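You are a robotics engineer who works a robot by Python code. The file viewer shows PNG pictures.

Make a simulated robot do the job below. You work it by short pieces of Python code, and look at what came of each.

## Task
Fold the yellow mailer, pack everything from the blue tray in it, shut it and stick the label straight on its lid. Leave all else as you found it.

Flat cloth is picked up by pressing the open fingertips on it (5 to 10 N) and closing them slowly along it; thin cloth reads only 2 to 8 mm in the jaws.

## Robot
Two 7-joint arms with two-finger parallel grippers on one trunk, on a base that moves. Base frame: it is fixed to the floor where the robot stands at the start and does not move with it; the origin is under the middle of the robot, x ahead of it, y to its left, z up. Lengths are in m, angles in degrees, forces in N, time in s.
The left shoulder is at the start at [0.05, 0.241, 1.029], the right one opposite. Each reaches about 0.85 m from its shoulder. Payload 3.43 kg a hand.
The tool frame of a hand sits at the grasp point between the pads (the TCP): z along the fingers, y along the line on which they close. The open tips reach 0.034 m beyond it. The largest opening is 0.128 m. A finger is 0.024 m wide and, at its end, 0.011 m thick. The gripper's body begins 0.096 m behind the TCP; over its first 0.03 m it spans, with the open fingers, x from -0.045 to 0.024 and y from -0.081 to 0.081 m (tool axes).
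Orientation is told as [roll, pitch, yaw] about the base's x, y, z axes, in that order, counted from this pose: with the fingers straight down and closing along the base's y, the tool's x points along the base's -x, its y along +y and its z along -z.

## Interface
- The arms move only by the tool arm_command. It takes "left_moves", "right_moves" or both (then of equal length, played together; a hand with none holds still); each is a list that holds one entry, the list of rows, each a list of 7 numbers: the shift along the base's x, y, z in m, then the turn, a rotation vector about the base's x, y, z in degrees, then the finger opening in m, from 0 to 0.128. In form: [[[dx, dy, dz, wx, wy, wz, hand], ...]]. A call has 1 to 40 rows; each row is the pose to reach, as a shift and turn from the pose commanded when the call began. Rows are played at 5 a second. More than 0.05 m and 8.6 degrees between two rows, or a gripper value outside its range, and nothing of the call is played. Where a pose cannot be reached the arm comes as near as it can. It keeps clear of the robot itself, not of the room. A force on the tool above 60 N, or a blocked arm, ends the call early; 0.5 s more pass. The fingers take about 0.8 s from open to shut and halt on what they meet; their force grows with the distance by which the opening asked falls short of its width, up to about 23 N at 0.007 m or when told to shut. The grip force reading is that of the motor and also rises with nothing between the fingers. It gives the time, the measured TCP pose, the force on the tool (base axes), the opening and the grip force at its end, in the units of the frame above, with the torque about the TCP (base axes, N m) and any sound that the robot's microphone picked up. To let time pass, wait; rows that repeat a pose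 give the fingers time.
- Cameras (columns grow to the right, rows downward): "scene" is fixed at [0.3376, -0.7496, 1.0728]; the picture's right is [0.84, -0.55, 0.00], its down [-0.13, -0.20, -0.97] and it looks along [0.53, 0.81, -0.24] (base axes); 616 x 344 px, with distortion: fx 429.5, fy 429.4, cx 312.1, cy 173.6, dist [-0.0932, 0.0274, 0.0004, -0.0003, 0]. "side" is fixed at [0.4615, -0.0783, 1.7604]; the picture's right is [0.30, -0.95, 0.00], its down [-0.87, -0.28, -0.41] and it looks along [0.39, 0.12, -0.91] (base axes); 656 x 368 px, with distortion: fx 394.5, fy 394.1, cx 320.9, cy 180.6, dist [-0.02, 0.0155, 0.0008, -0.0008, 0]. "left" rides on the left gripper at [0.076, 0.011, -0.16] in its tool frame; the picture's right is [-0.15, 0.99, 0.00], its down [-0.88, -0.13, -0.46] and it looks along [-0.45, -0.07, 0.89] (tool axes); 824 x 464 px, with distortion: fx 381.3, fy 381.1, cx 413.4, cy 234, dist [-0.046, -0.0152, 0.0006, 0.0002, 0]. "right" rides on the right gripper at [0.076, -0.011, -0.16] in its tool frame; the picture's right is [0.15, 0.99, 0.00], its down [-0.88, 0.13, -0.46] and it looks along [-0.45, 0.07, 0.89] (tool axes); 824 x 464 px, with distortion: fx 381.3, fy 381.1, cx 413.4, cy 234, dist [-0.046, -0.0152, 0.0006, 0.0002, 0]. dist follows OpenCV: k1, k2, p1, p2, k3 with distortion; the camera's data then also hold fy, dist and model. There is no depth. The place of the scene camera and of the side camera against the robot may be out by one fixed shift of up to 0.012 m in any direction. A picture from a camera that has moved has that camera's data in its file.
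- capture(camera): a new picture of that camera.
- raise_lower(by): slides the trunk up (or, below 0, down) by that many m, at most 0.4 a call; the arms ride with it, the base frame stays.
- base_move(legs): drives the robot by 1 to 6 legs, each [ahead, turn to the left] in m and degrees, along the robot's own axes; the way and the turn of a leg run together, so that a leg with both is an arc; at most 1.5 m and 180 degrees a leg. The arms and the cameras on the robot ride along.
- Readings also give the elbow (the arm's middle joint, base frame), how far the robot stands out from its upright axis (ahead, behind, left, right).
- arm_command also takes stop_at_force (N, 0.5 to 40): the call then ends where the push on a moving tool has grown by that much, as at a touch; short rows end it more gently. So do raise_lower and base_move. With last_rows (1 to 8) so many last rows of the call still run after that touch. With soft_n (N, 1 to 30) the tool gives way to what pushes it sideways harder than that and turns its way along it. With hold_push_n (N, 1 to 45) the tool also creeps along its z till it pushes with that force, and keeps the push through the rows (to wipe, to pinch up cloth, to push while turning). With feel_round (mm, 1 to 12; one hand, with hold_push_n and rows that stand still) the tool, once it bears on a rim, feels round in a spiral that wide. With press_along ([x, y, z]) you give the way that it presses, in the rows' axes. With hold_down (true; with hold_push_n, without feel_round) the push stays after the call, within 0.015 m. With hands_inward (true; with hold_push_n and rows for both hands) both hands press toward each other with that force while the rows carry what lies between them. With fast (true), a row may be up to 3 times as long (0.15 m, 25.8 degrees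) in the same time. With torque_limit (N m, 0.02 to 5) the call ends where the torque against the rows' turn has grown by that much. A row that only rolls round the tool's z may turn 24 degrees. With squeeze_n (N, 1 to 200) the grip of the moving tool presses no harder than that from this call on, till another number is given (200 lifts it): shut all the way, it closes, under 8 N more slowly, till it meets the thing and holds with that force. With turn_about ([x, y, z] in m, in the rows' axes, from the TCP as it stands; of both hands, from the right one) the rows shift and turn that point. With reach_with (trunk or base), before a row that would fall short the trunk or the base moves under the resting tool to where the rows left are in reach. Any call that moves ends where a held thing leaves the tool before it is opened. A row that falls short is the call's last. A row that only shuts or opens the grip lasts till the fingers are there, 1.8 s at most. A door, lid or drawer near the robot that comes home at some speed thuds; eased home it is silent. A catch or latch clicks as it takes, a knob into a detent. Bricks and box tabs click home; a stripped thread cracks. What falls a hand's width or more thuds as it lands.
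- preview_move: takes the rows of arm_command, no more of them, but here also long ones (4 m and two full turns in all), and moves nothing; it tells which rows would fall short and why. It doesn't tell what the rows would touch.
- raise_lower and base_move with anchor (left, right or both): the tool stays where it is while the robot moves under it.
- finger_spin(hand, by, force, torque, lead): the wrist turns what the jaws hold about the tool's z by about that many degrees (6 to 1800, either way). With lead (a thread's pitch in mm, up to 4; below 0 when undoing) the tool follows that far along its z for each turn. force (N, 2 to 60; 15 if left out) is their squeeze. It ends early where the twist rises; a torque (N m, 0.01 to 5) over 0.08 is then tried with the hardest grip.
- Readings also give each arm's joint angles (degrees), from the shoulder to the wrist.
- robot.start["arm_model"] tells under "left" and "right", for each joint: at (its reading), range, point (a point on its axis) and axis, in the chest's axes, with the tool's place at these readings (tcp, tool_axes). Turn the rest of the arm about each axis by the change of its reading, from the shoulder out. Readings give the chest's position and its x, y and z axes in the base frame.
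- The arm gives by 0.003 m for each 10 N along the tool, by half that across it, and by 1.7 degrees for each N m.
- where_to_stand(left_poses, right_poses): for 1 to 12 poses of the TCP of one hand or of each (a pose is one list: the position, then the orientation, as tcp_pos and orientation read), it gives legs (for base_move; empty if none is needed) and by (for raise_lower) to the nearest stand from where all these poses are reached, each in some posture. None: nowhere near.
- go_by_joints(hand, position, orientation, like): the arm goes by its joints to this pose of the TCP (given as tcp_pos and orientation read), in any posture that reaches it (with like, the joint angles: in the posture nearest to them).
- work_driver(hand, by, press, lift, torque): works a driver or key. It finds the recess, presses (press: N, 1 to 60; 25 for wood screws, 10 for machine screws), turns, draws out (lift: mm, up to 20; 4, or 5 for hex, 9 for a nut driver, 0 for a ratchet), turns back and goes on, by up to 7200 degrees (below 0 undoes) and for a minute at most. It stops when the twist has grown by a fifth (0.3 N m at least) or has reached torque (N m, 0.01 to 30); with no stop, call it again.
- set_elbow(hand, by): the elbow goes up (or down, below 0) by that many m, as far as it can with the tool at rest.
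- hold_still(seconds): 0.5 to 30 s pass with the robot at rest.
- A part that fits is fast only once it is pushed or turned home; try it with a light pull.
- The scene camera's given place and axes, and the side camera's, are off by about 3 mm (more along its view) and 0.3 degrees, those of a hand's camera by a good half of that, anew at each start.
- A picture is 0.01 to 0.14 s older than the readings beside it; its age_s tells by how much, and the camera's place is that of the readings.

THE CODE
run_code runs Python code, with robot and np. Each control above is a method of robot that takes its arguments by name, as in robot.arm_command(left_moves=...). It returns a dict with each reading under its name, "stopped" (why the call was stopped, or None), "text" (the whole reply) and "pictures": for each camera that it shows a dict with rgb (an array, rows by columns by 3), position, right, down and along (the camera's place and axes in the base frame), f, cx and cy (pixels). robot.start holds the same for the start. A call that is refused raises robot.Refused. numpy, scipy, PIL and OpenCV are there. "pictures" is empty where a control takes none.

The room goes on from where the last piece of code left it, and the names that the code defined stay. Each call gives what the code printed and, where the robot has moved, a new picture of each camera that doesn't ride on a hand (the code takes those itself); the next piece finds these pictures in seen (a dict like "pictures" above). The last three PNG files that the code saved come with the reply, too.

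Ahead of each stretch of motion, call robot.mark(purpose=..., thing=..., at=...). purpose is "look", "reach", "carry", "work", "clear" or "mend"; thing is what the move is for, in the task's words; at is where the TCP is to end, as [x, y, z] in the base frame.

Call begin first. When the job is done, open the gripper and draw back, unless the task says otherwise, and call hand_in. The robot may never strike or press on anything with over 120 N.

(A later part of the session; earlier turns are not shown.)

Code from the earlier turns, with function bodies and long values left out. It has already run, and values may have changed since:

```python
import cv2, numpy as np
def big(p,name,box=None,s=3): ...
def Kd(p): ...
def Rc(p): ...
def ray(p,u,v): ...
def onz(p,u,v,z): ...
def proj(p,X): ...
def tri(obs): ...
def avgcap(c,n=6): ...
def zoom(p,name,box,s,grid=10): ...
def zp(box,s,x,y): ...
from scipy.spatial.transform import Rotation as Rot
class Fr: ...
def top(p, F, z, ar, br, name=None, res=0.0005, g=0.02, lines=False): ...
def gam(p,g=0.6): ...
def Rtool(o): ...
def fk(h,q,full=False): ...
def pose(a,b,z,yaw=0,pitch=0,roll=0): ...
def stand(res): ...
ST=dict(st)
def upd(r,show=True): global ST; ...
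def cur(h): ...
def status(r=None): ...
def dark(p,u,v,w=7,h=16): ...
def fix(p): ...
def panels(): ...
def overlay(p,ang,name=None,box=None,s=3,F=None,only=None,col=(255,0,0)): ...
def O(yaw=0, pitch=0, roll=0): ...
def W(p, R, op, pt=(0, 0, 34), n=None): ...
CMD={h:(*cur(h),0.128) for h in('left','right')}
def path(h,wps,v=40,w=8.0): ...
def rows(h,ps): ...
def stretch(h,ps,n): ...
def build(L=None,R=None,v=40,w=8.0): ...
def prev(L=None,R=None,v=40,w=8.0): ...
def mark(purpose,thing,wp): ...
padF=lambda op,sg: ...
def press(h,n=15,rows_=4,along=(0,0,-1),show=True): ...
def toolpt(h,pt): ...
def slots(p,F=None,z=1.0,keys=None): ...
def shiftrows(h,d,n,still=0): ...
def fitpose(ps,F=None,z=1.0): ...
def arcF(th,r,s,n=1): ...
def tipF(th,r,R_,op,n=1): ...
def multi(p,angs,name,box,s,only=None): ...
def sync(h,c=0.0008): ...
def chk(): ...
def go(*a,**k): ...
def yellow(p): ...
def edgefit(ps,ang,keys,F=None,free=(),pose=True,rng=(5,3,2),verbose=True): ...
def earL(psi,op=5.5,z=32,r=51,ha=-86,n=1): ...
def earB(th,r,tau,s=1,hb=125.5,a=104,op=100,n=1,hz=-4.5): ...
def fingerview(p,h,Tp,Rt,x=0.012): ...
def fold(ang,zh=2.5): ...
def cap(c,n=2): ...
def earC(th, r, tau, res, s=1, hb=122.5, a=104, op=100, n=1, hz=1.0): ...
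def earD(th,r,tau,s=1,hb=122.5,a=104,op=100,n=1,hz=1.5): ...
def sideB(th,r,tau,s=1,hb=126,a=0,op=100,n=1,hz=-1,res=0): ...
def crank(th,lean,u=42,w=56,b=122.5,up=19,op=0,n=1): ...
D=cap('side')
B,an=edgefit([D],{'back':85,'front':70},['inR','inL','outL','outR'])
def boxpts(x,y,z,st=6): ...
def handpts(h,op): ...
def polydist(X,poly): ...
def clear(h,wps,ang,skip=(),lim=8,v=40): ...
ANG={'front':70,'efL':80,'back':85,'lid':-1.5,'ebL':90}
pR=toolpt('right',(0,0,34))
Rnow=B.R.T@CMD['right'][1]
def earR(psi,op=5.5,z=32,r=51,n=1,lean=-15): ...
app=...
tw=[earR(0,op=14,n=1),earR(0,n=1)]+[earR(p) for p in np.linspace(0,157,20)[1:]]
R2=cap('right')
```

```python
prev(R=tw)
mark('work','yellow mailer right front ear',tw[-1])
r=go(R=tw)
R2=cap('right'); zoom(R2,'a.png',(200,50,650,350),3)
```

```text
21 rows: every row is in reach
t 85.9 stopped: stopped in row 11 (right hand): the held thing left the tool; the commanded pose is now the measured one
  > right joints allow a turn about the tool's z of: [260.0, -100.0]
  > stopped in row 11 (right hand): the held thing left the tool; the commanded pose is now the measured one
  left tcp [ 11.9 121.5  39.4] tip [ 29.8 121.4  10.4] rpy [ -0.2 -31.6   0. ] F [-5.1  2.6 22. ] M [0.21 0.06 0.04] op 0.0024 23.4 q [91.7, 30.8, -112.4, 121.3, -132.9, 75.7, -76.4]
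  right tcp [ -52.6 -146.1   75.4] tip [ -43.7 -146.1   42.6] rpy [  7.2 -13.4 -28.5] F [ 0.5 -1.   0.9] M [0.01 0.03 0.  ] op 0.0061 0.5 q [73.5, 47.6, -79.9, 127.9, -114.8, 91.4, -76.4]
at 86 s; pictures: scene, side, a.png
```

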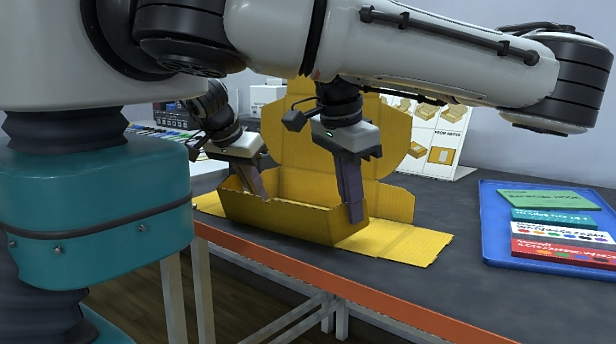

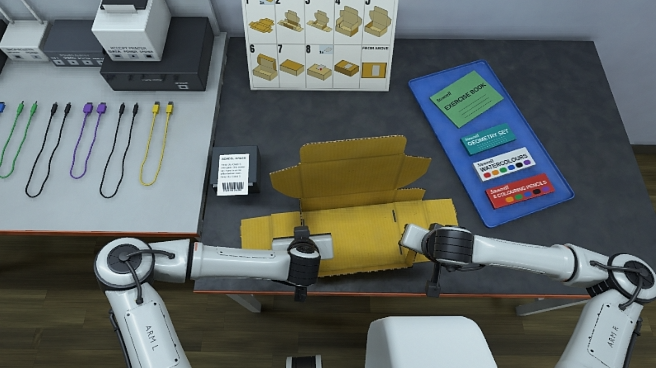

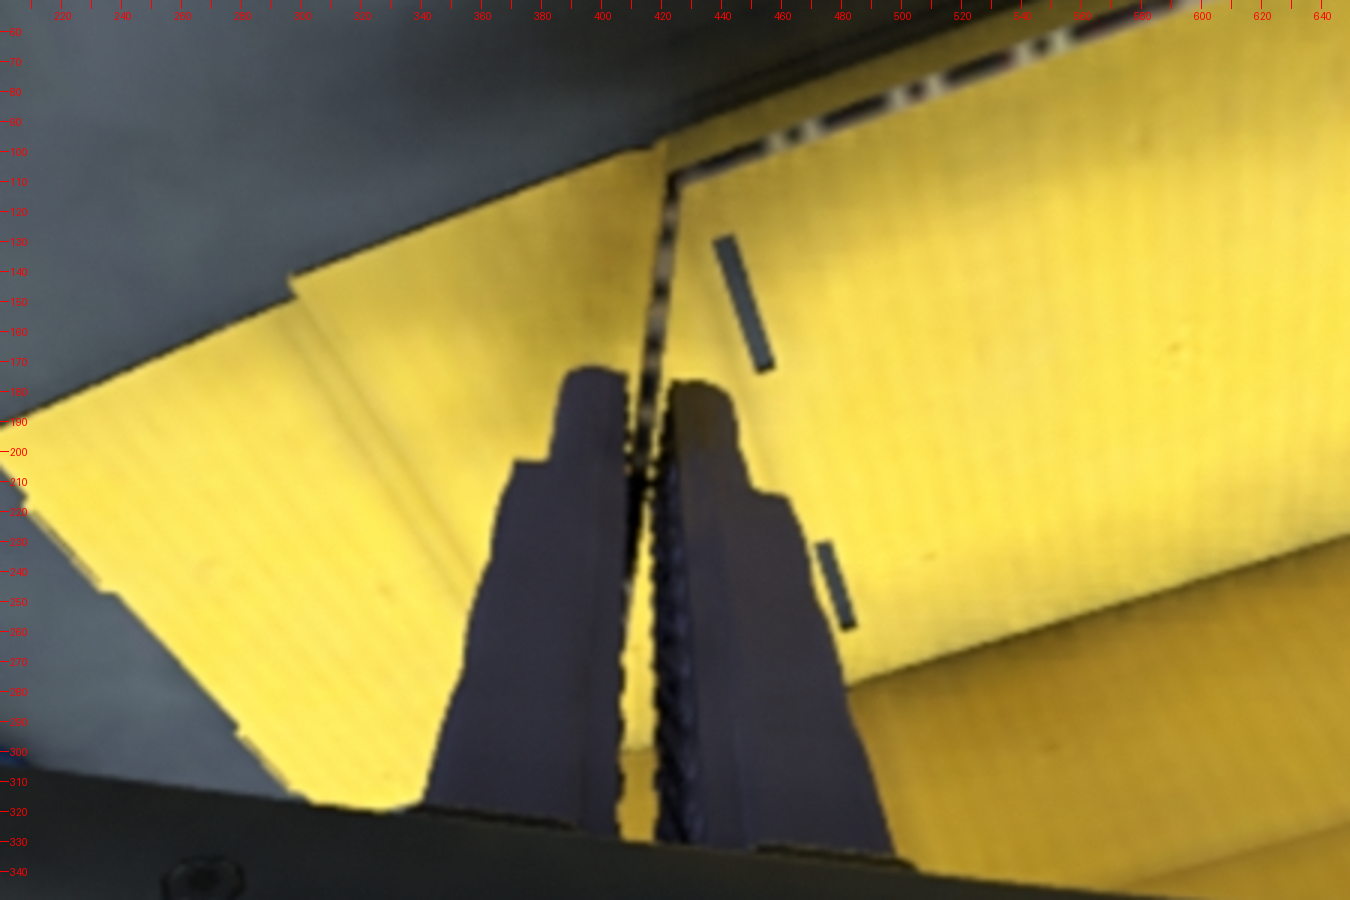

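```python
tw2=[earR(p,op=6.3) for p in np.linspace(68,158,12)]
mark('work','yellow mailer right front ear',tw2[-1])
r=go(R=tw2)
R2=cap('right'); zoom(R2,'a.png',(200,50,650,350),3)
D=cap('side'); B,an=edgefit([D],{},['inR','inL','outL','outR'])
ANG['efR']=80
def touchpose(h,R,op,panel,ang,c,nrm,press=0.0):
    # slide the tip centre from c along -nrm until a finger point reaches the panel's face
    poly=fold(ang,1.5)[0][panel]; X0=handpts(h,op/1000)['fing']-[0,0,34]; X0=X0@R.T
    for d in np.arange(45,-10,-0.5):
        if polydist(X0+c+nrm*d,poly).min()<=0.3: return c+nrm*(d-press)
    return None
Qb=Rot.from_euler('y',5,degrees=True).as_matrix(); eb=[];ebang=[]
for psi in [0,12,26,42,58,74,90,106,122,136,148,159]:
    t=np.radians(psi); u_=np.array([-np.sin(t),-np.cos(t),0]); n_=Qb@np.array([np.cos(t),-np.sin(t),0])
    c=np.array([81.5,0,1.5])+Qb@(np.array([0,-122,34])+u_*np.interp(psi,[0,90,160],[50,50,54]))
    Rr=O(0,np.interp(psi,[0,58,159],[0,-18,-30]),np.interp(psi,[0,90,159],[40,35,25]))
    an=dict(ANG,ebR=psi); q=touchpose('right',Rr,0,'ebR',an,c,n_,1.0); eb.append(W(q,Rr,0,n=1)); ebang.append(an); print(psi,q.round())
```

```text
t 88.8 stopped: None
  > right joints allow a turn about the tool's z of: [340.0, -20.0]
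  left tcp [ 12.1 121.2  39.3] tip [ 29.9 121.1  10.3] rpy [ -0.2 -31.6   0. ] F [-2.9  2.5 21.3] M [ 0.16  0.08 -0.01] op 0.0024 22.9 q [91.7, 30.8, -112.4, 121.4, -132.9, 75.6, -76.5]
  right tcp [-79.6 -73.   70.4] tip [-70.6 -73.3  37.6] rpy [-14.5  -5.2  68.8] F [ 2.2 -1.9 -0.1] M [-0.04 -0.07  0.02] op 0.0053 0.1 q [83.3, 33.0, -92.7, 127.8, -113.5, 89.8, -154.9]
edgefit [ 2.2 -3.3  0.5] n [54] med 0.2 | in BT [-18.1  -8.4   0. ] 2.72
0 [  99. -172.   34.]
12 [  88. -174.   35.]
26 [  77. -174.   36.]
42 [  63. -170.   37.]
58 [  51. -162.   38.]
74 [  41. -150.   39.]
90 [  35. -134.   40.]
106 [  33. -117.   40.]
122 [  35. -104.   40.]
136 [ 39. -93.  39.]
148 [ 46. -83.  39.]
159 [ 54. -76.  38.]
at 89 s; pictures: scene, side, a.png
```

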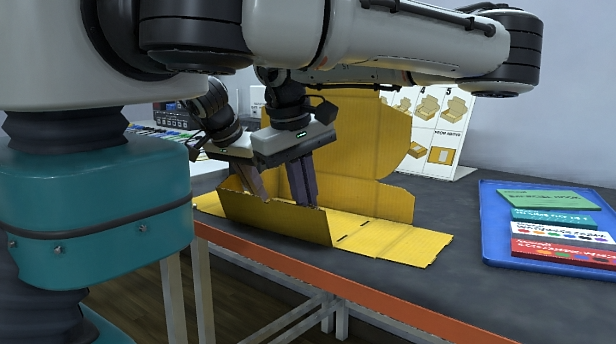

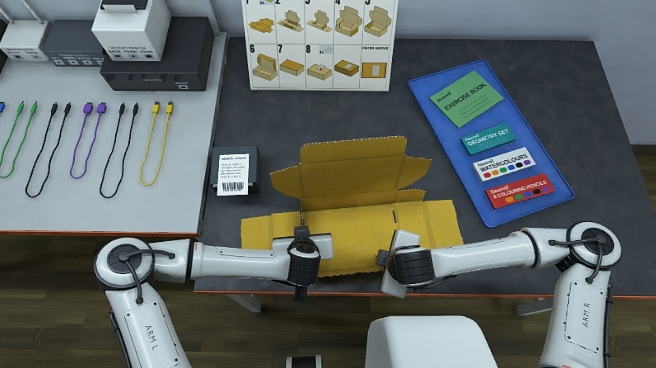

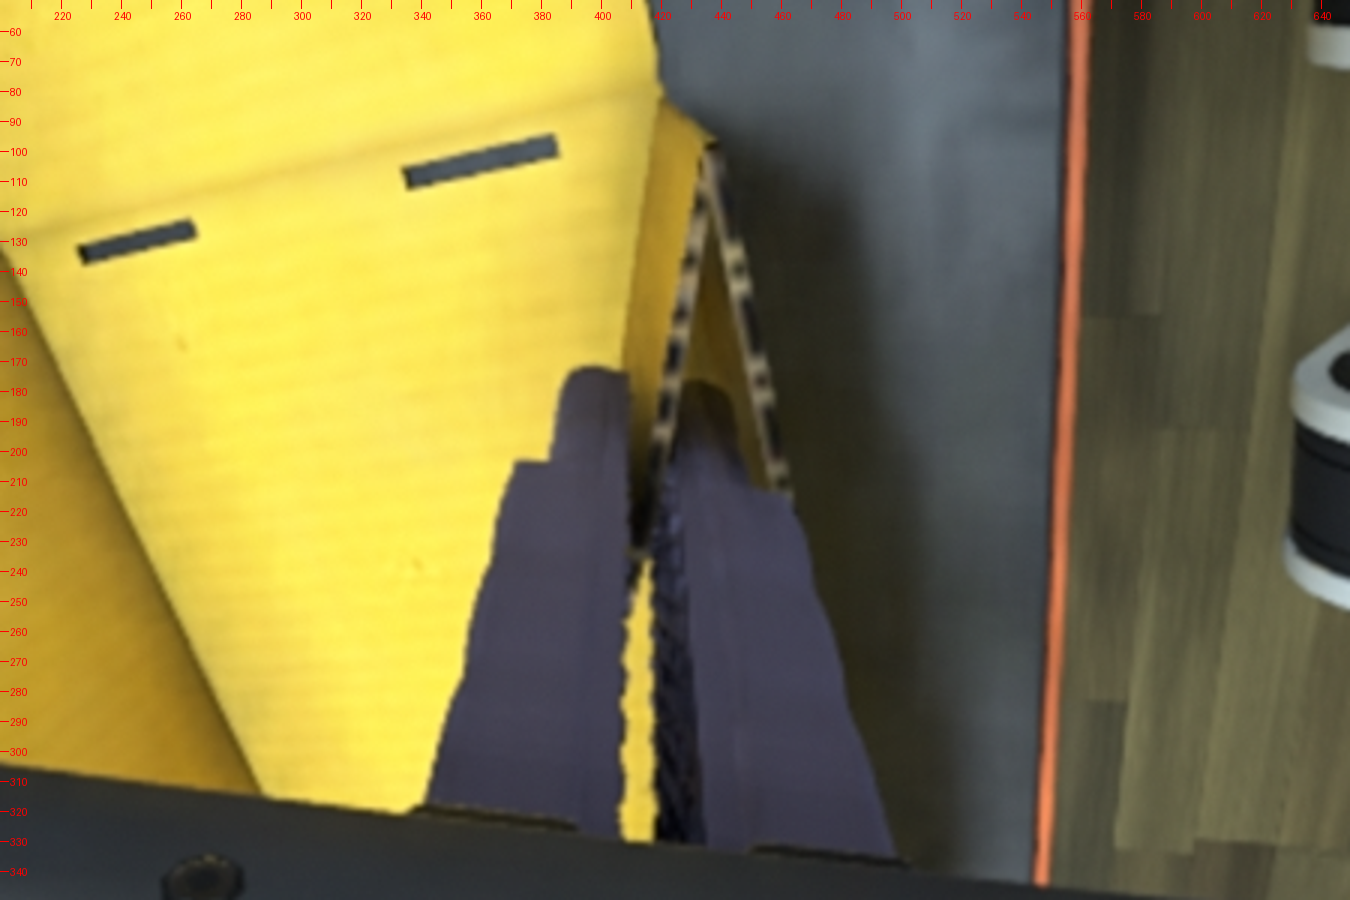

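```python
back=[earR(p,op=o) for p,o in zip(np.linspace(158,92,9)[1:],[7.5,9,11,13,16,19,22,26])]
app=[W((-32,-126,96),O(0,-13,6),30,n=2),W((25,-205,70),O(0,-7,25),8,n=3),W((75,-228,42),O(0,-2,37),0,n=2),W((106,-218,35),O(0,0,40),0,n=1),W((105,-176,34),O(0,0,40),0,n=1)]
prev(R=back+app+eb)
n0=len(path('right',back+app)); clear('right',back+app+eb,[ANG]*n0+ebang+[ebang[-1]]*5,skip=[('fing','efR')])
```

```text
29 rows: right hand would fall short: row 16 (row 16: joint 7 at its end (1 is at the shoulder); short by 0.007 m and 1.0 degrees; another posture of the arm reaches the last pose; with reach_with the robot looks for a place from which the rows are in reach)
 row 1 ['fing-front 7']
 row 17 ['fing-ebR 5']
 row 18 ['fing-ebR -1']
 row 19 ['fing-ebR -1']
 row 20 ['fing-ebR -1']
 row 21 ['fing-ebR -1']
 row 22 ['fing-ebR -1']
 row 23 ['fing-ebR -1']
 row 24 ['fing-ebR -1']
 row 25 ['fing-ebR -1']
 row 26 ['fing-ebR -1']
 row 27 ['fing-ebR -1']
 row 28 ['fing-ebR -1']
 row 29 ['fing-ebR -1']
at 89 s; pictures: scene, side
```

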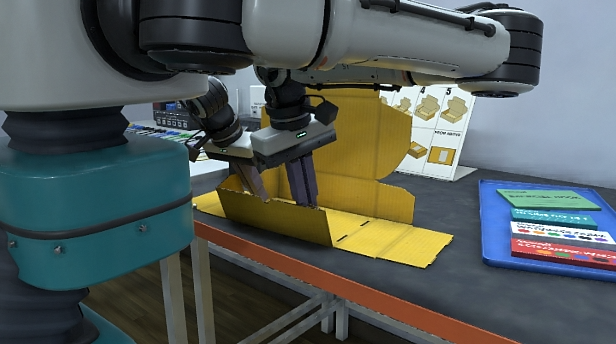

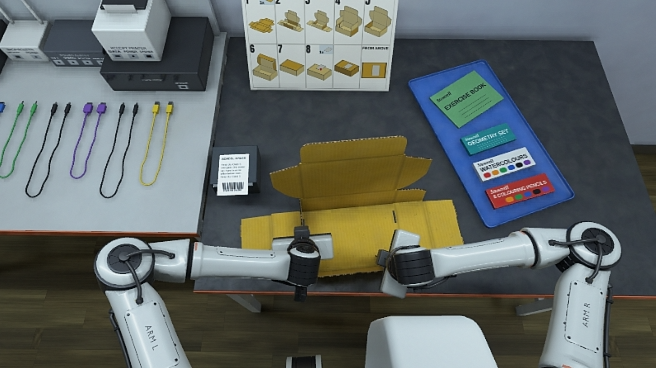

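```python
eb=[];ebang=[]
for psi in [0,12,26,42,58,74,90,106,122,136,148,159]:
    t=np.radians(psi); u_=np.array([-np.sin(t),-np.cos(t),0]); n_=Qb@np.array([np.cos(t),-np.sin(t),0])
    c=np.array([81.5,0,1.5])+Qb@(np.array([0,-122,34])+u_*np.interp(psi,[0,90,160],[50,50,54]))
    Rr=O(np.interp(psi,[0,58],[-14,-8]),np.interp(psi,[0,58,159],[-2,-18,-30]),np.interp(psi,[0,90,159],[40,35,25]))
    an=dict(ANG,ebR=psi); q=touchpose('right',Rr,0,'ebR',an,c,n_,1.0); eb.append(W(q,Rr,0,n=1)); ebang.append(an)
app=[W((-32,-126,96),O(0,-13,6),30,n=2),W((25,-205,70),O(-8,-7,25),8,n=3),W((75,-228,42),O(-13,-3,37),0,n=2),W((108,-218,35),O(-14,-2,40),0,n=1),W((108,-176,34),O(-14,-2,40),0,n=1)]
r=prev(R=back+app+eb)
n0=len(path('right',back+app)); clear('right',back+app+eb,[ANG]*n0+ebang+[ebang[-1]]*5,skip=[('fing','efR'),('fing','ebR')],lim=12)
if 'every row' in r['text']:
    mark('reach','yellow mailer right back ear',app[-1])
    r=go(R=back+app)
    R2=cap('right'); overlay(R2,ANG,'a.png',(100,0,824,400),2)
```

```text
29 rows: every row is in reach
 row 1 ['fing-front 7']
 row 2 ['fing-front 12']
 row 18 ['body-duR 11']
t 92.7 stopped: None
  > right joints allow a turn about the tool's z of: [340.0, -10.0]
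  left tcp [ 10.9 124.5  39.2] tip [ 28.7 124.3  10.2] rpy [ -0.1 -31.6  -0.5] F [-3.1  3.4 19.9] M [ 0.18  0.01 -0.03] op 0.0024 22.5 q [91.7, 30.8, -112.4, 121.3, -132.8, 75.7, -76.5]
  right tcp [ 106.  -197.7   62. ] tip [ 107.  -176.    35.8] rpy [ 39.1   7.6 -11.9] F [0.4 0.2 0.3] M [ 0.01  0.01 -0.02] op 0.0001 17.8 q [67.3, 42.0, -66.7, 62.7, -69.7, 78.1, -155.0]
at 93 s; pictures: scene, side, a.png
```

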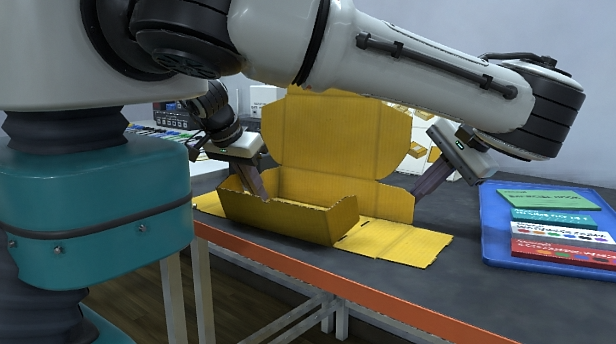

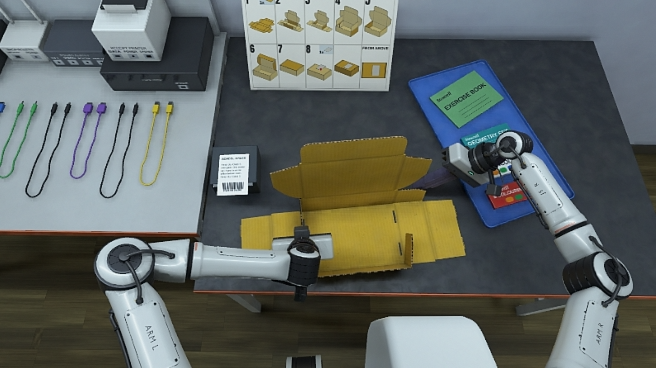

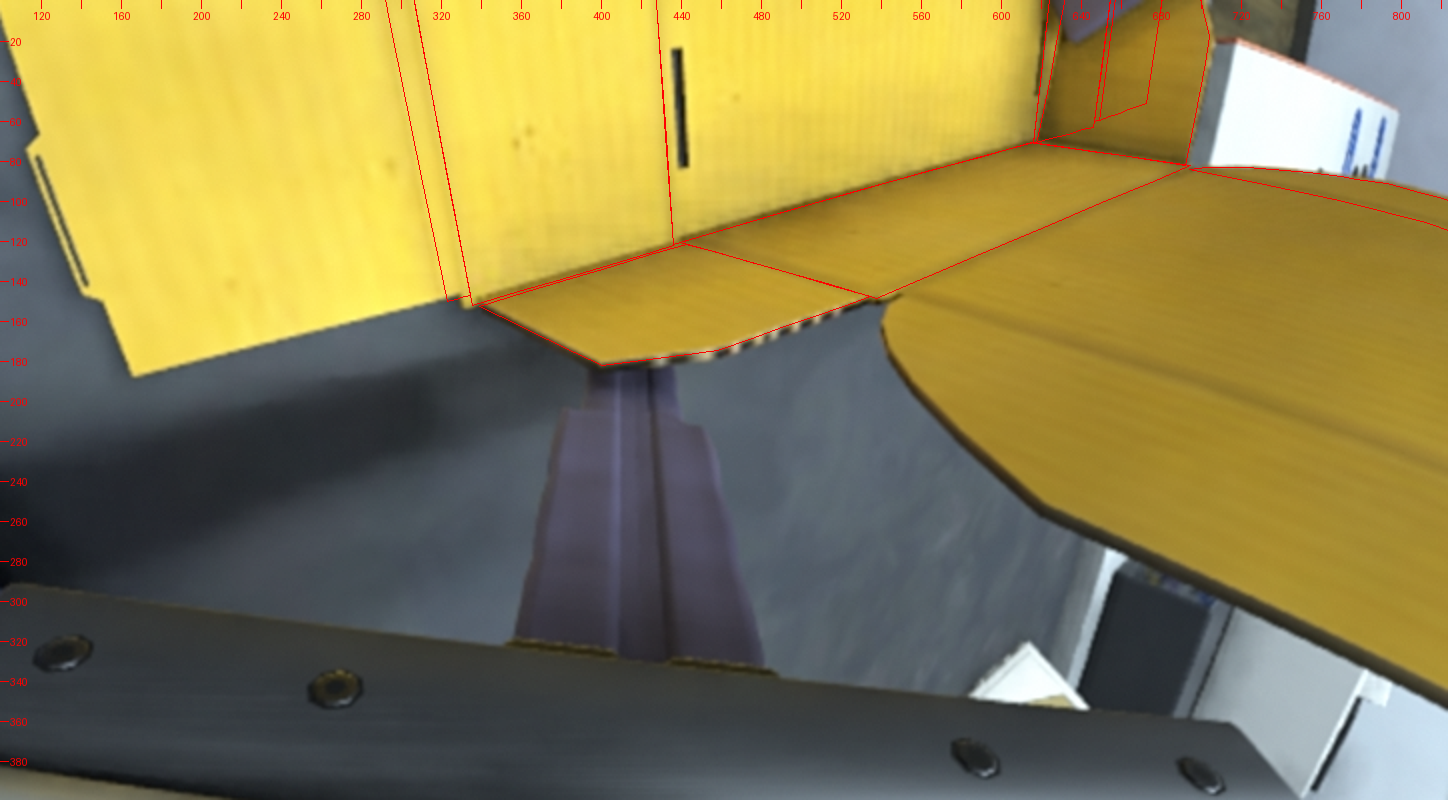

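```python
mark('work','yellow mailer right back ear',eb[-1])
r=go(R=eb+[eb[-1]])
R2=cap('right'); D=cap('side'); S=cap('scene')
B,an=edgefit([D],{},['inR','inL','outL','outR'])
multi(R2,[dict(ANG,ebR=145),dict(ANG,ebR=160)],'a.png',(200,0,724,400),2.5,['ebR','back']); zoom(S,'b.png',(180,70,480,290),4)
```

```text
t 95.5 stopped: None
  > right joints allow a turn about the tool's z of: [320.0, -130.0]
  left tcp [ 10.4 125.8  39.9] tip [ 28.2 125.5  10.9] rpy [ -0.2 -31.6  -0.5] F [-1.9  2.6 22. ] M [ 0.16  0.09 -0.05] op 0.0024 22.6 q [91.7, 30.9, -112.4, 121.3, -132.9, 75.5, -76.5]
  right tcp [ 37.2 -87.7  65.8] tip [ 54.  -75.3  39. ] rpy [ 31.2 -22.9 -21.1] F [ 0.5 -0.1  0.7] M [ 0.02 -0.01  0.01] op 0.0001 17.8 q [61.7, 49.5, -74.5, 118.6, -128.0, 59.5, -96.9]
edgefit [-0.3  3.4 -0.1] n [51] med 0.28 | in BT [-18.6  -5.    0. ] 2.6
at 96 s; pictures: scene, side, a.png, b.png
```

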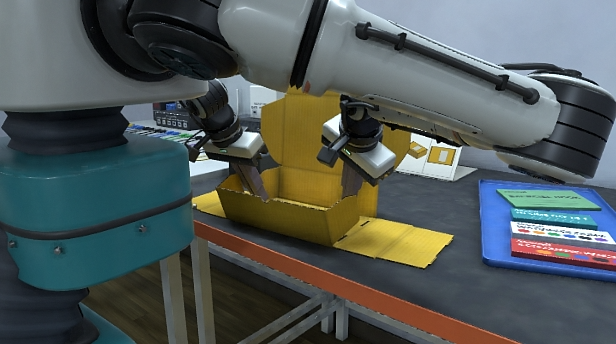

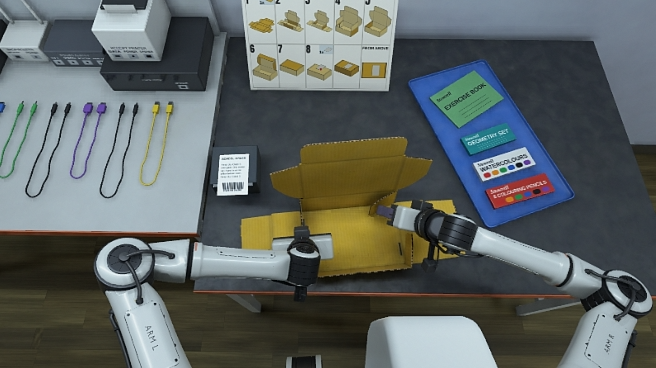

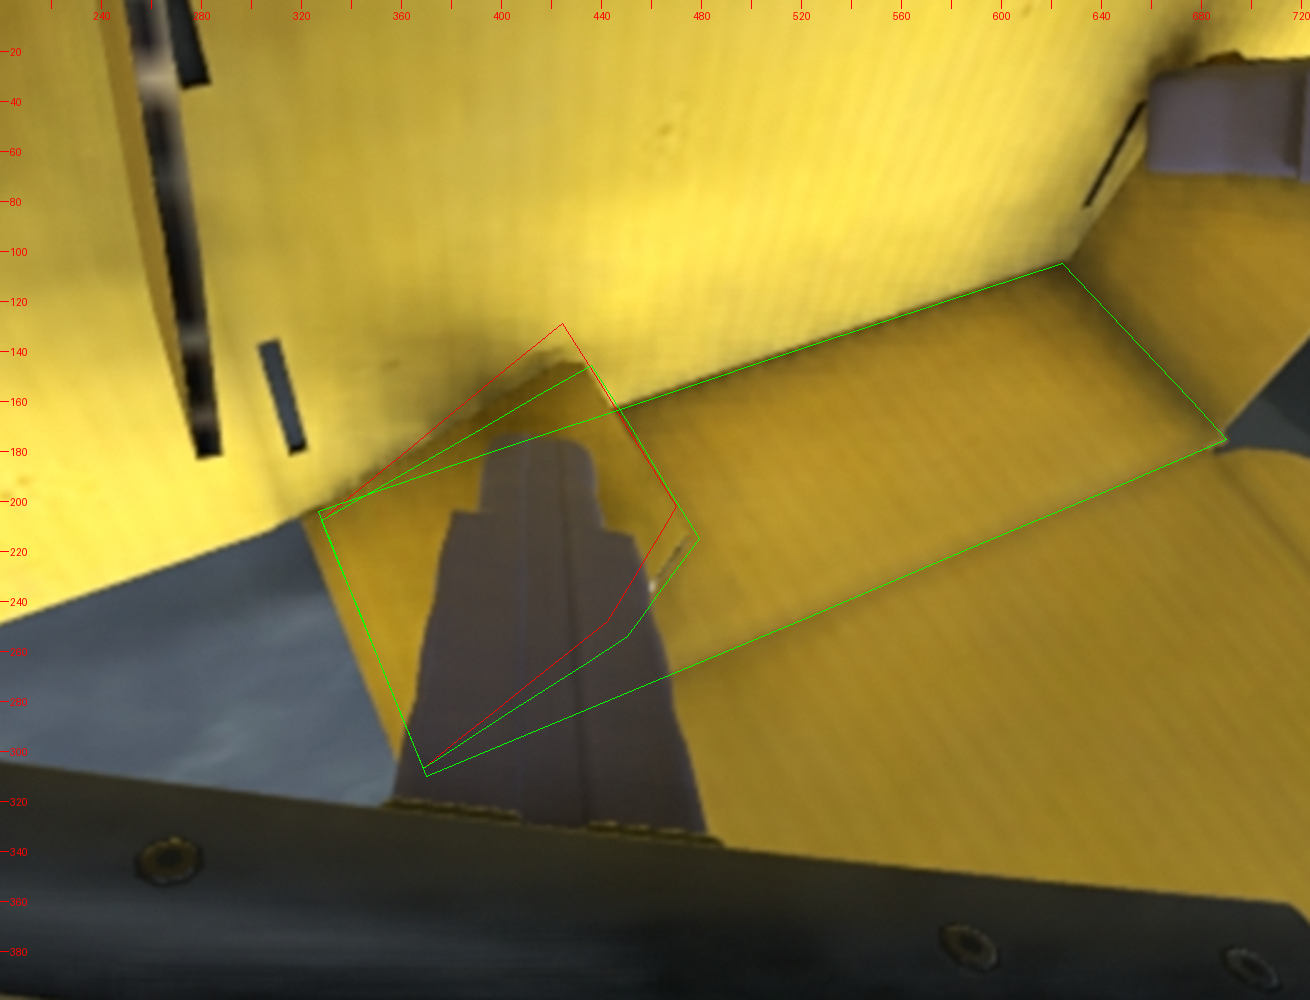

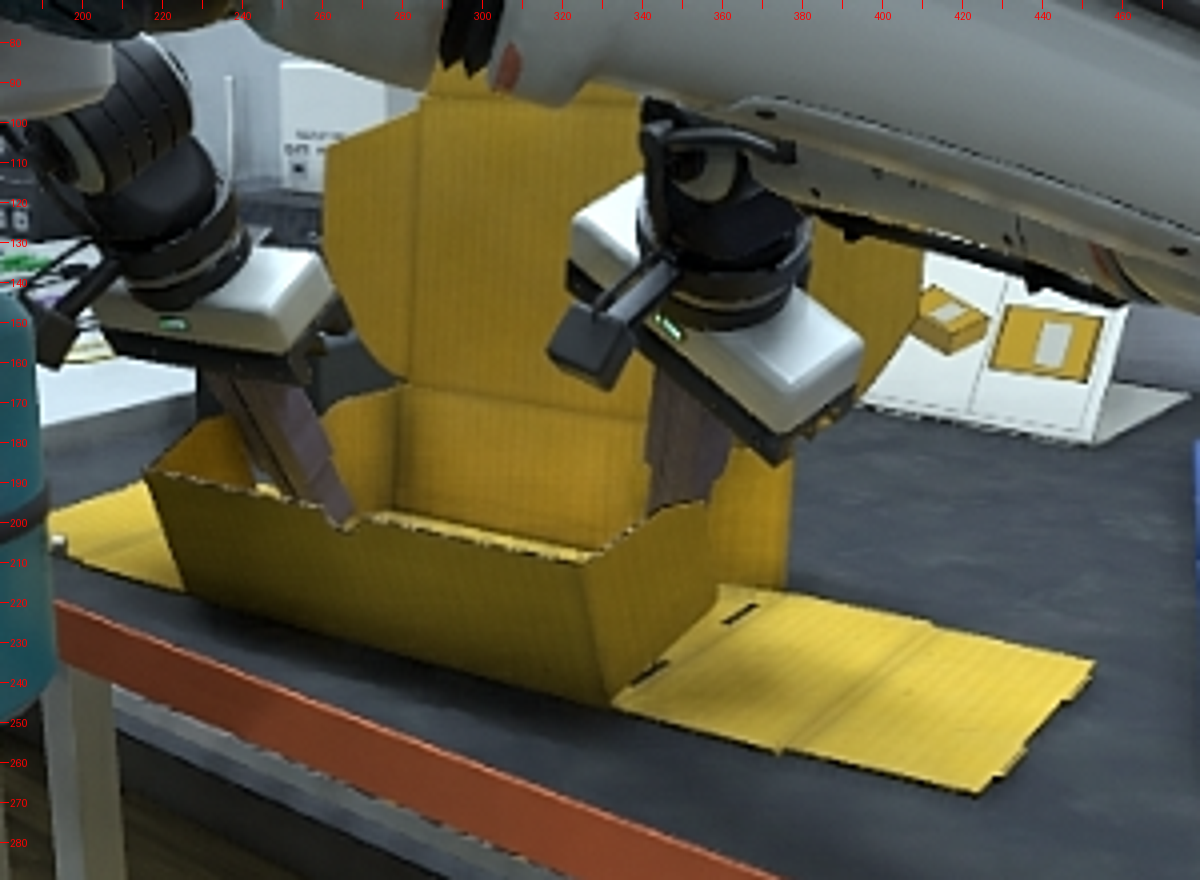

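```python
RS=O(0,0,40)
wr=[eb[9],eb[7],eb[5],W((40,-190,42),O(-6,-10,38),0,n=2),W((10,-285,30),RS,0,n=3),W((2,-303,13),RS,0,n=1)]
r=prev(R=wr); clear('right',wr,dict(ANG,ebR=80),skip=[('fing','ebR')])
mark('reach','yellow mailer right side wall',wr[-1])
r=go(R=wr)
def tiltrows(h,deg,n,still=0):
    ax=B.R@np.array([1.,0,0]); o=float(CMD[h][2])
    return [[[0,0,0,*map(float,ax*deg*min(i,n)/n),o] for i in range(1,n+1+still)]]
p,Rr=cur('left'); piv=B.w([0.025,0.125,0.0])-p
mark('work','yellow mailer',p)
r=upd(robot.arm_command(left_moves=tiltrows('left',-7,3,2),turn_about=[float(x) for x in piv],hold_push_n=6,press_along=[0,0,-1],hold_down=True)); sync('left')
R2=cap('right'); D=cap('side'); S=cap('scene')
zoom(S,'b.png',(180,70,500,290),4); zoom(R2,'a.png',(200,0,824,400),2.2)
```

```text
9 rows: right hand would fall short: row 9 (row 9: joint 7 at its end (1 is at the shoulder); short by 0.021 m and 0.0 degrees; another posture of the arm reaches the last pose; with reach_with the robot looks for a place from which the rows are in reach)
t 98.4 stopped: None
  > right hand out of reach, approached as far as the arm can: row 9 (row 9: joint 7 at its end (1 is at the shoulder); short by 0.019 m and 0.0 degrees)
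  > right joints allow a turn about the tool's z of: [340.0, 0.0]
  left tcp [ 10.4 122.4  39.8] tip [ 28.3 122.2  10.8] rpy [ -0.2 -31.6  -0.4] F [-1.1  2.5 22.4] M [ 0.2   0.1  -0.11] op 0.0024 22.9 q [91.7, 30.8, -112.4, 121.3, -132.8, 75.6, -76.6]
  right tcp [   6.8 -312.4   50.8] tip [   6.6 -290.6   24.7] rpy [39.9  0.6 -0. ] F [ 0.3 -0.5  0.5] M [ 0.01 -0.02 -0.01] op 0.0001 18.0 q [33.6, 45.9, -13.3, 76.3, -91.7, 103.7, -172.4]
  resync right [ 4.8 12.5 11.8] 0.61
t 99.6 stopped: None
  > left joints allow a turn about the tool's z of: [120.0, -300.0]
  left tcp [ 10.2 126.9  39.2] tip [ 27.6 123.2  10.2] rpy [ -8.  -30.7   3.4] F [ 0.5 -1.3  5.9] M [ 0.19 -0.03 -0.07] op 0.0024 22.7 q [90.8, 37.4, -111.8, 123.9, -135.2, 68.8, -76.7]
  right tcp [   8.  -312.7   51.2] tip [   7.7 -290.9   25.1] rpy [39.9  0.6 -0. ] F [-0.6  0.2 -0.6] M [ 0.01 -0.01  0.04] op 0.0001 18.4 q [33.7, 45.9, -13.4, 76.3, -91.6, 103.7, -172.3]
at 100 s; pictures: scene, side, b.png, a.png
```

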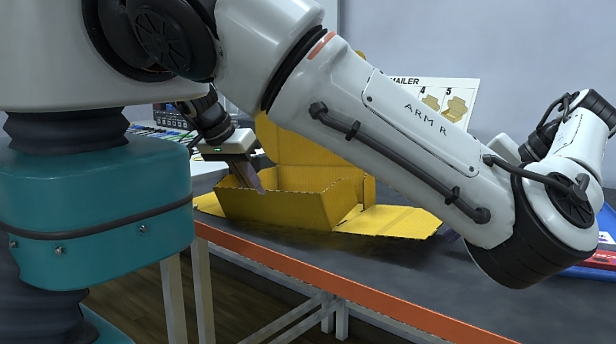

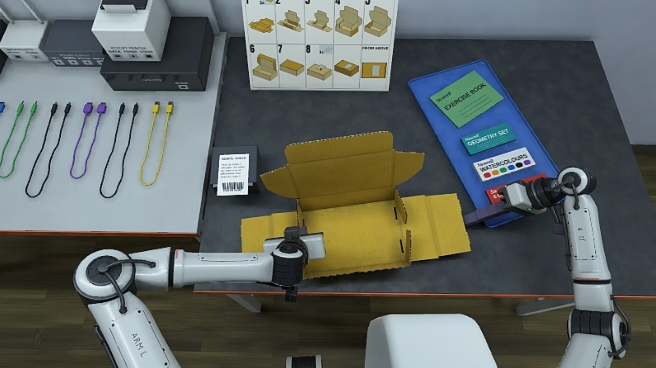

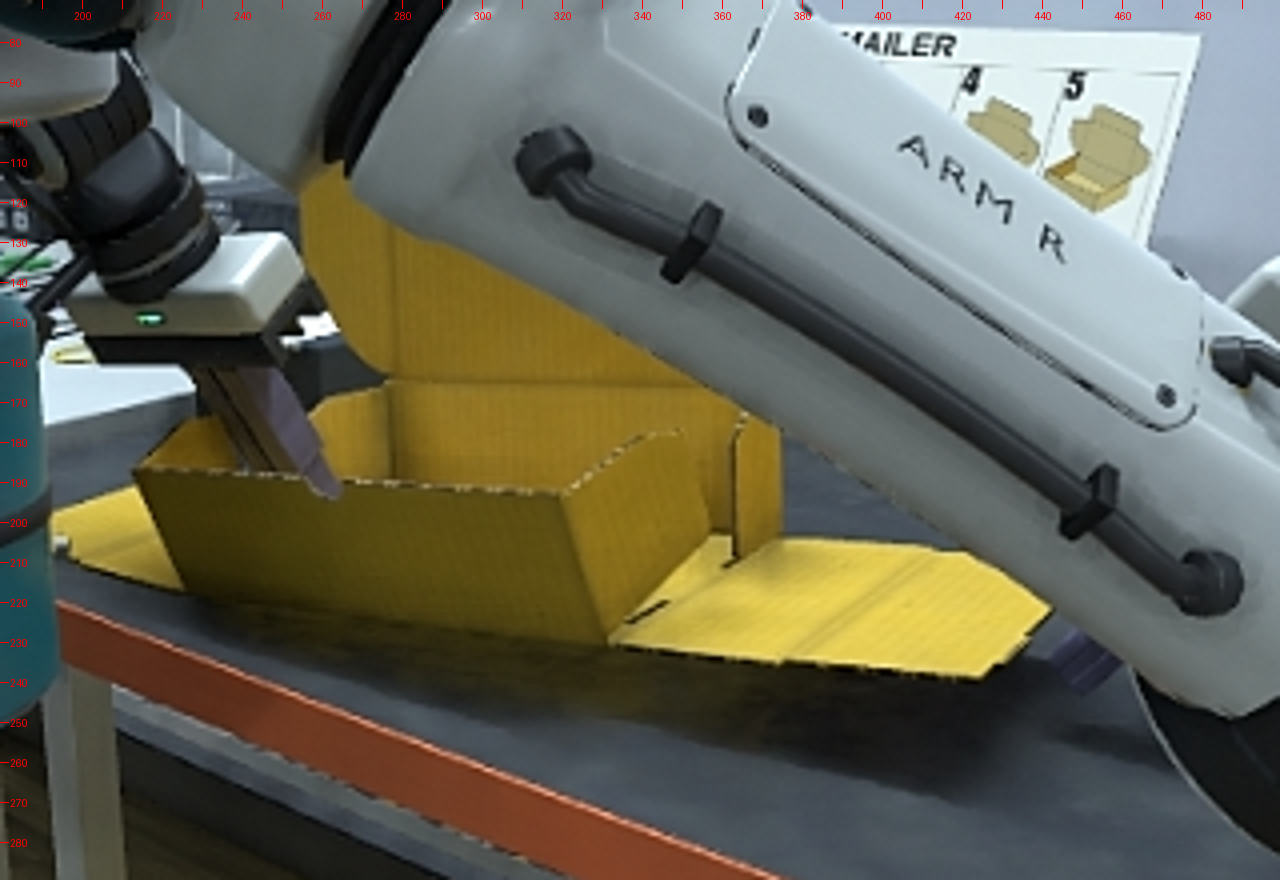

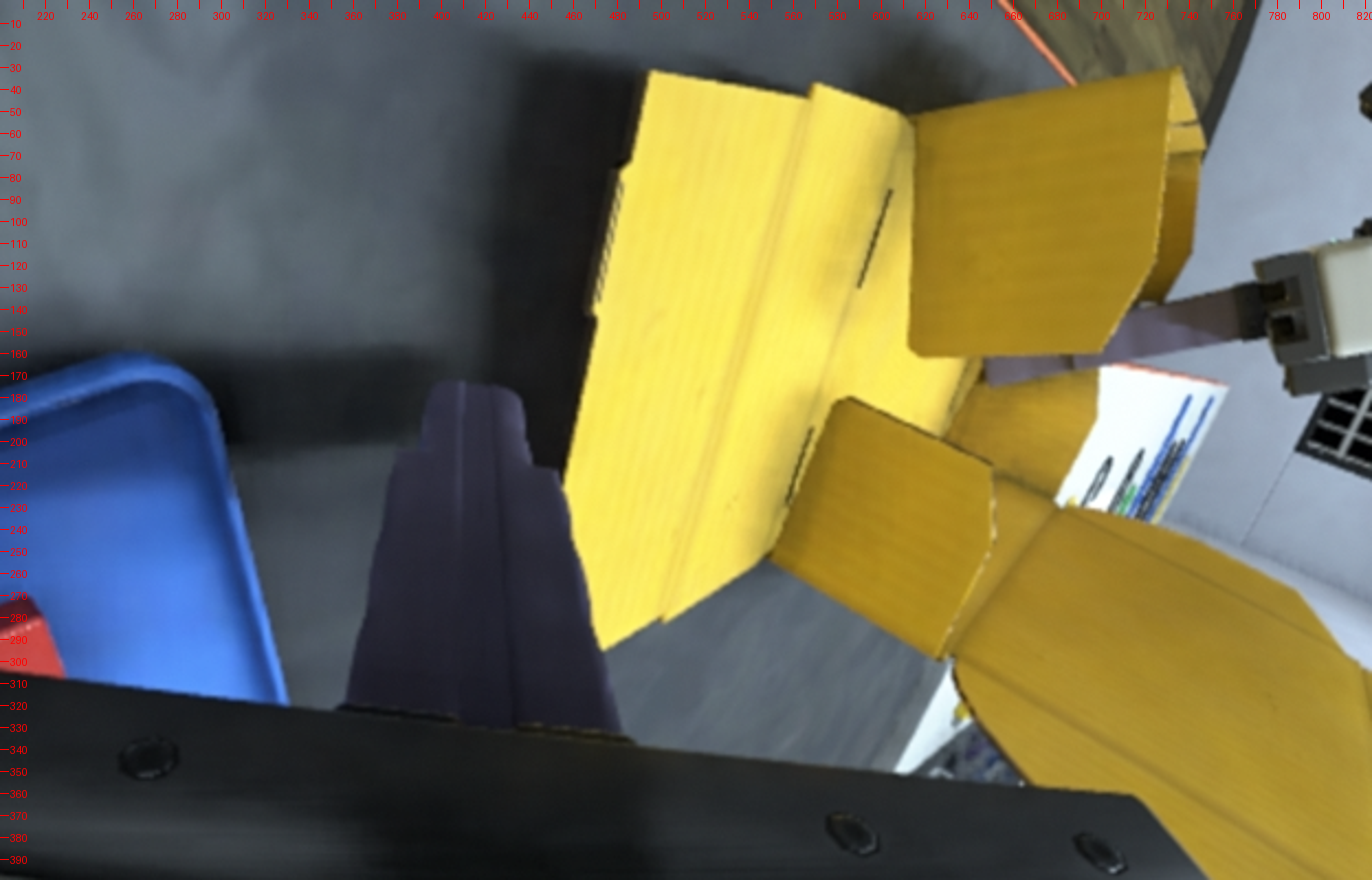

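```python
X,e=tri([(R2,200+650/2.2-.5,70/2.2-.5),(S,180+980/4-.5,70+678/4-.5)]); print((B.l(X)*1000).round(1),e)
print('elbow',B.l(np.array(ST['right_elbow']))*1000, ST['chest position'])
def sideC(th,r,tau,res,s=-1,a=0,yaw=0,n=1,hb=125,op=0):
    # point on the leading finger's back, 'res' mm from the tip, rides on a circle about the floor crease
    t=np.radians(th); return W((a,s*(hb+r*np.cos(t)),1.5+r*np.sin(t)),O(s*yaw,0,-s*tau),op,pt=(0,-s*(op/2+11),34-res),n=n)
under=[W((4,-278,16),O(-10,0,38),0,n=2),sideC(14,155,38,24,yaw=10,a=2)]
sweep=[sideC(t,r,tau,res,yaw=y,a=2) for t,r,tau,res,y in[(21,153,37,24,9),(29,152,35,24,7),(38,151.5,33,24,5),(47,151.5,30,24,3),(56,152,26,24,0),(65,131,21,1,0),(73,131,15,1,0),(81,131,8,1,0),(89,131,2,1,0)]]
prev(R=under+sweep)
```

```text
[ -77.1 -278.5   49. ] [np.float64(0.0005015071576553422), np.float64(0.0005015071576555832)]
elbow [-281.86922171 -434.92621287  168.6       ] [0.3264, -0.2109, 1.1209]
12 rows: every row is in reach
at 100 s; pictures: scene, side
```

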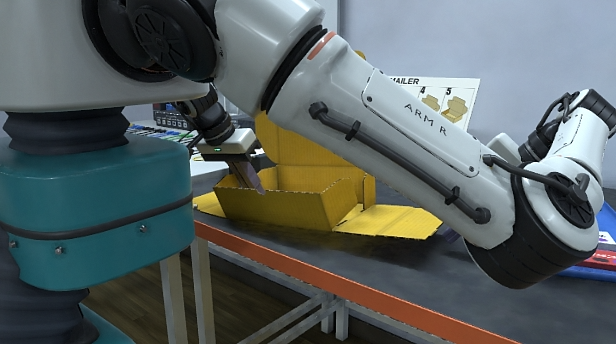

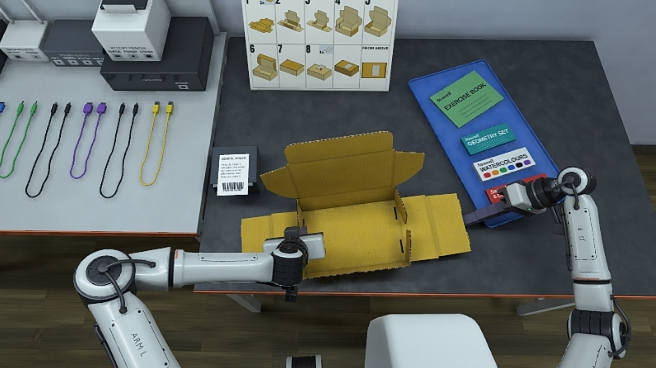

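```python
mark('reach','yellow mailer right side wall',under[-1])
r=go(R=under,show=False); print(r['stopped'])
p,Rr=cur('left'); piv=B.w([0.025,0.125,0.0])-p
mark('work','yellow mailer',p)
r=upd(robot.arm_command(left_moves=tiltrows('left',7.3,3,2),turn_about=[float(x) for x in piv],hold_push_n=22,press_along=[0,0,-1],hold_down=True)); sync('left')
R2=cap('right'); D=cap('side'); S=cap('scene')
zoom(S,'b.png',(180,70,500,290),4); overlay(R2,dict(ANG,ebR=82,outR=13),'a.png',(200,0,824,400),2.2)
edgefit([D],dict(ANG,outR=13),['inR','inL','outL','outR'])
```

```text
None
t 101.8 stopped: None
  > left joints allow a turn about the tool's z of: [120.0, -290.0]
  left tcp [ 10.1 120.7  38.8] tip [ 27.8 120.5   9.7] rpy [ -0.2 -31.3  -0.3] F [-2.9  3.3 21.2] M [ 0.02 -0.03  0.01] op 0.0024 22.8 q [91.5, 30.9, -112.1, 121.1, -132.6, 75.6, -76.9]
  right tcp [   0.  -289.8   40.9] tip [ 1.000e-01 -2.689e+02  1.410e+01] rpy [37.6  6.1 -8. ] F [-0.1 -0.2 -0.8] M [-0.01 -0.02 -0.01] op 0.0001 18.5 q [30.9, 47.3, -16.2, 82.7, -91.0, 98.9, -158.7]
edgefit [-0.1 -3.8 -0.2] n [76] med 0.34 | in BT [-18.5  -8.9   0. ] 2.35
at 102 s; pictures: scene, side, b.png, a.png
```

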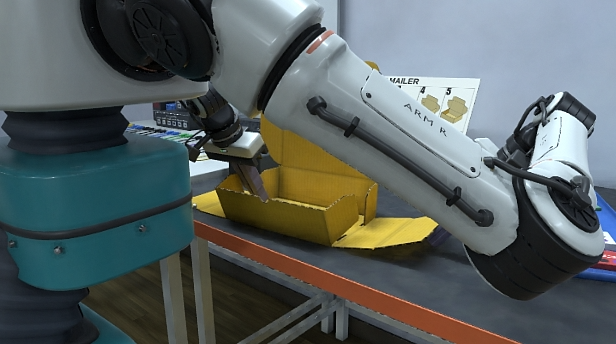

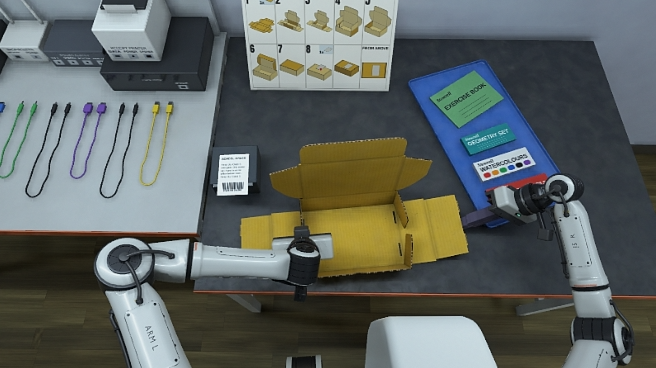

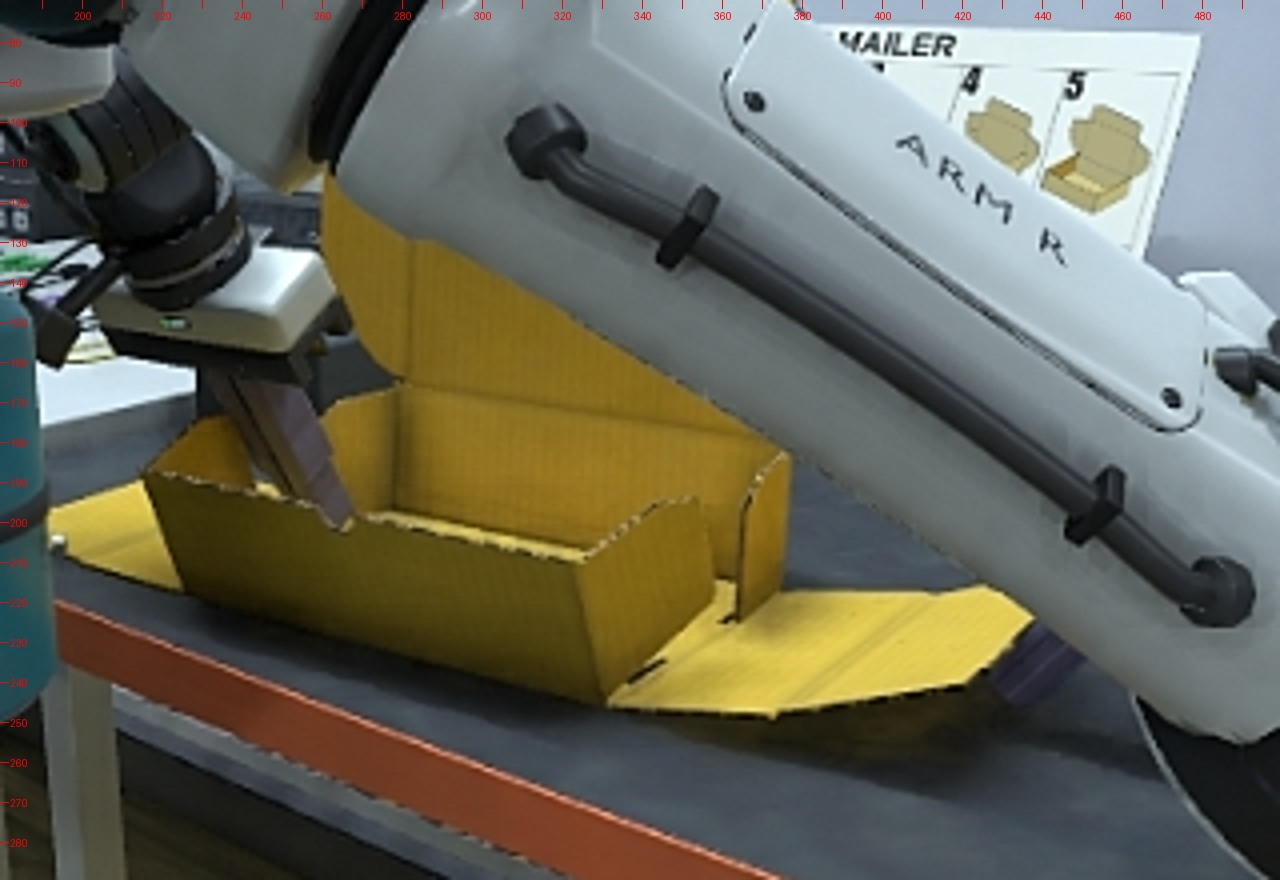

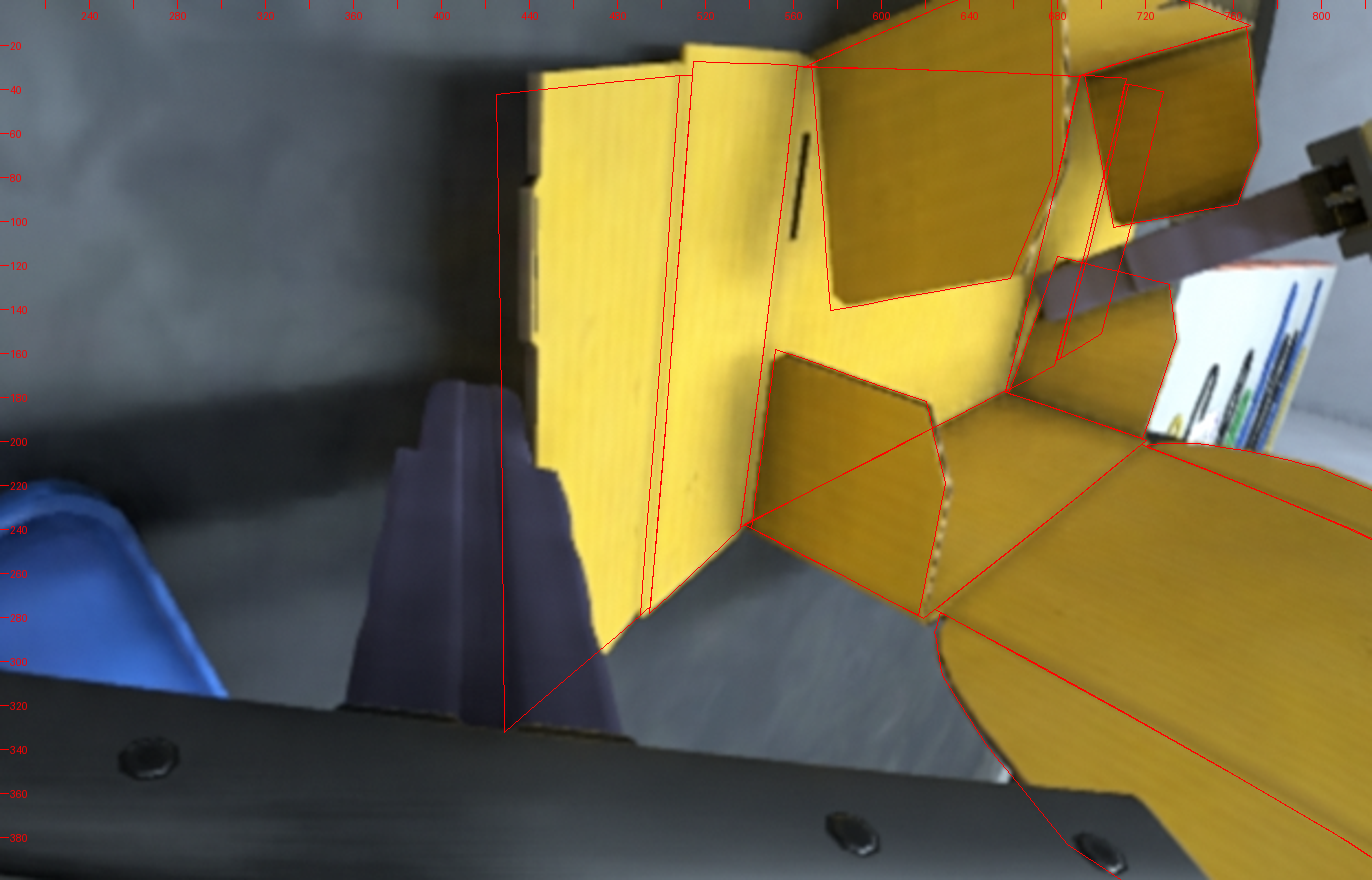

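```python
B=Fr(B.w([0,-0.002,0]),B.yaw)
sweep=[sideC(t,r,tau,res,yaw=y,a=2) for t,r,tau,res,y in[(22,153.5,37,33,9),(30,152.5,35,32,7),(39,152,33,31,5),(48,152,30,30,3),(57,152.5,25,28,0),(65,128,20,1,0),(73,130,14,1,0),(81,132,8,1,0),(89,133,2,1,0)]]
r=prev(R=sweep)
assert 'every row' in r['text']
mark('work','yellow mailer right side wall',sweep[-1])
r=go(R=sweep+[sweep[-1]])
R2=cap('right'); D=cap('side'); S=cap('scene'); L2=cap('left')
ANG.update(ebR=90,efR=90,outR=85)
overlay(S,ANG,'b.png',(180,70,500,290),4,only=['outR','brR','inR']); overlay(R2,ANG,'a.png',(200,0,824,400),2.2,only=['outR','brR','inR','ebR','efR']); zoom(D,'c.png',(330,150,480,300),7)
```

```text
9 rows: every row is in reach
t 104.1 stopped: None
  > right joints allow a turn about the tool's z of: [290.0, -50.0]
  left tcp [ 10.1 122.6  38.4] tip [ 27.8 122.5   9.3] rpy [  0.1 -31.3  -0.5] F [-3.1  2.7 22.7] M [-0.03  0.1  -0.03] op 0.0024 22.8 q [91.2, 30.7, -112.4, 121.0, -133.0, 75.7, -76.8]
  right tcp [   2.4 -139.9  168.1] tip [   2.7 -138.9  134.1] rpy [ 1.7 -0.4  0.1] F [-0.2 -0.8 -0.7] M [-0.04 -0.01  0.01] op 0.0001 18.2 q [78.2, 34.8, -63.3, 100.0, -95.8, 109.4, -120.3]
at 104 s; pictures: scene, side, b.png, a.png, c.png
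```

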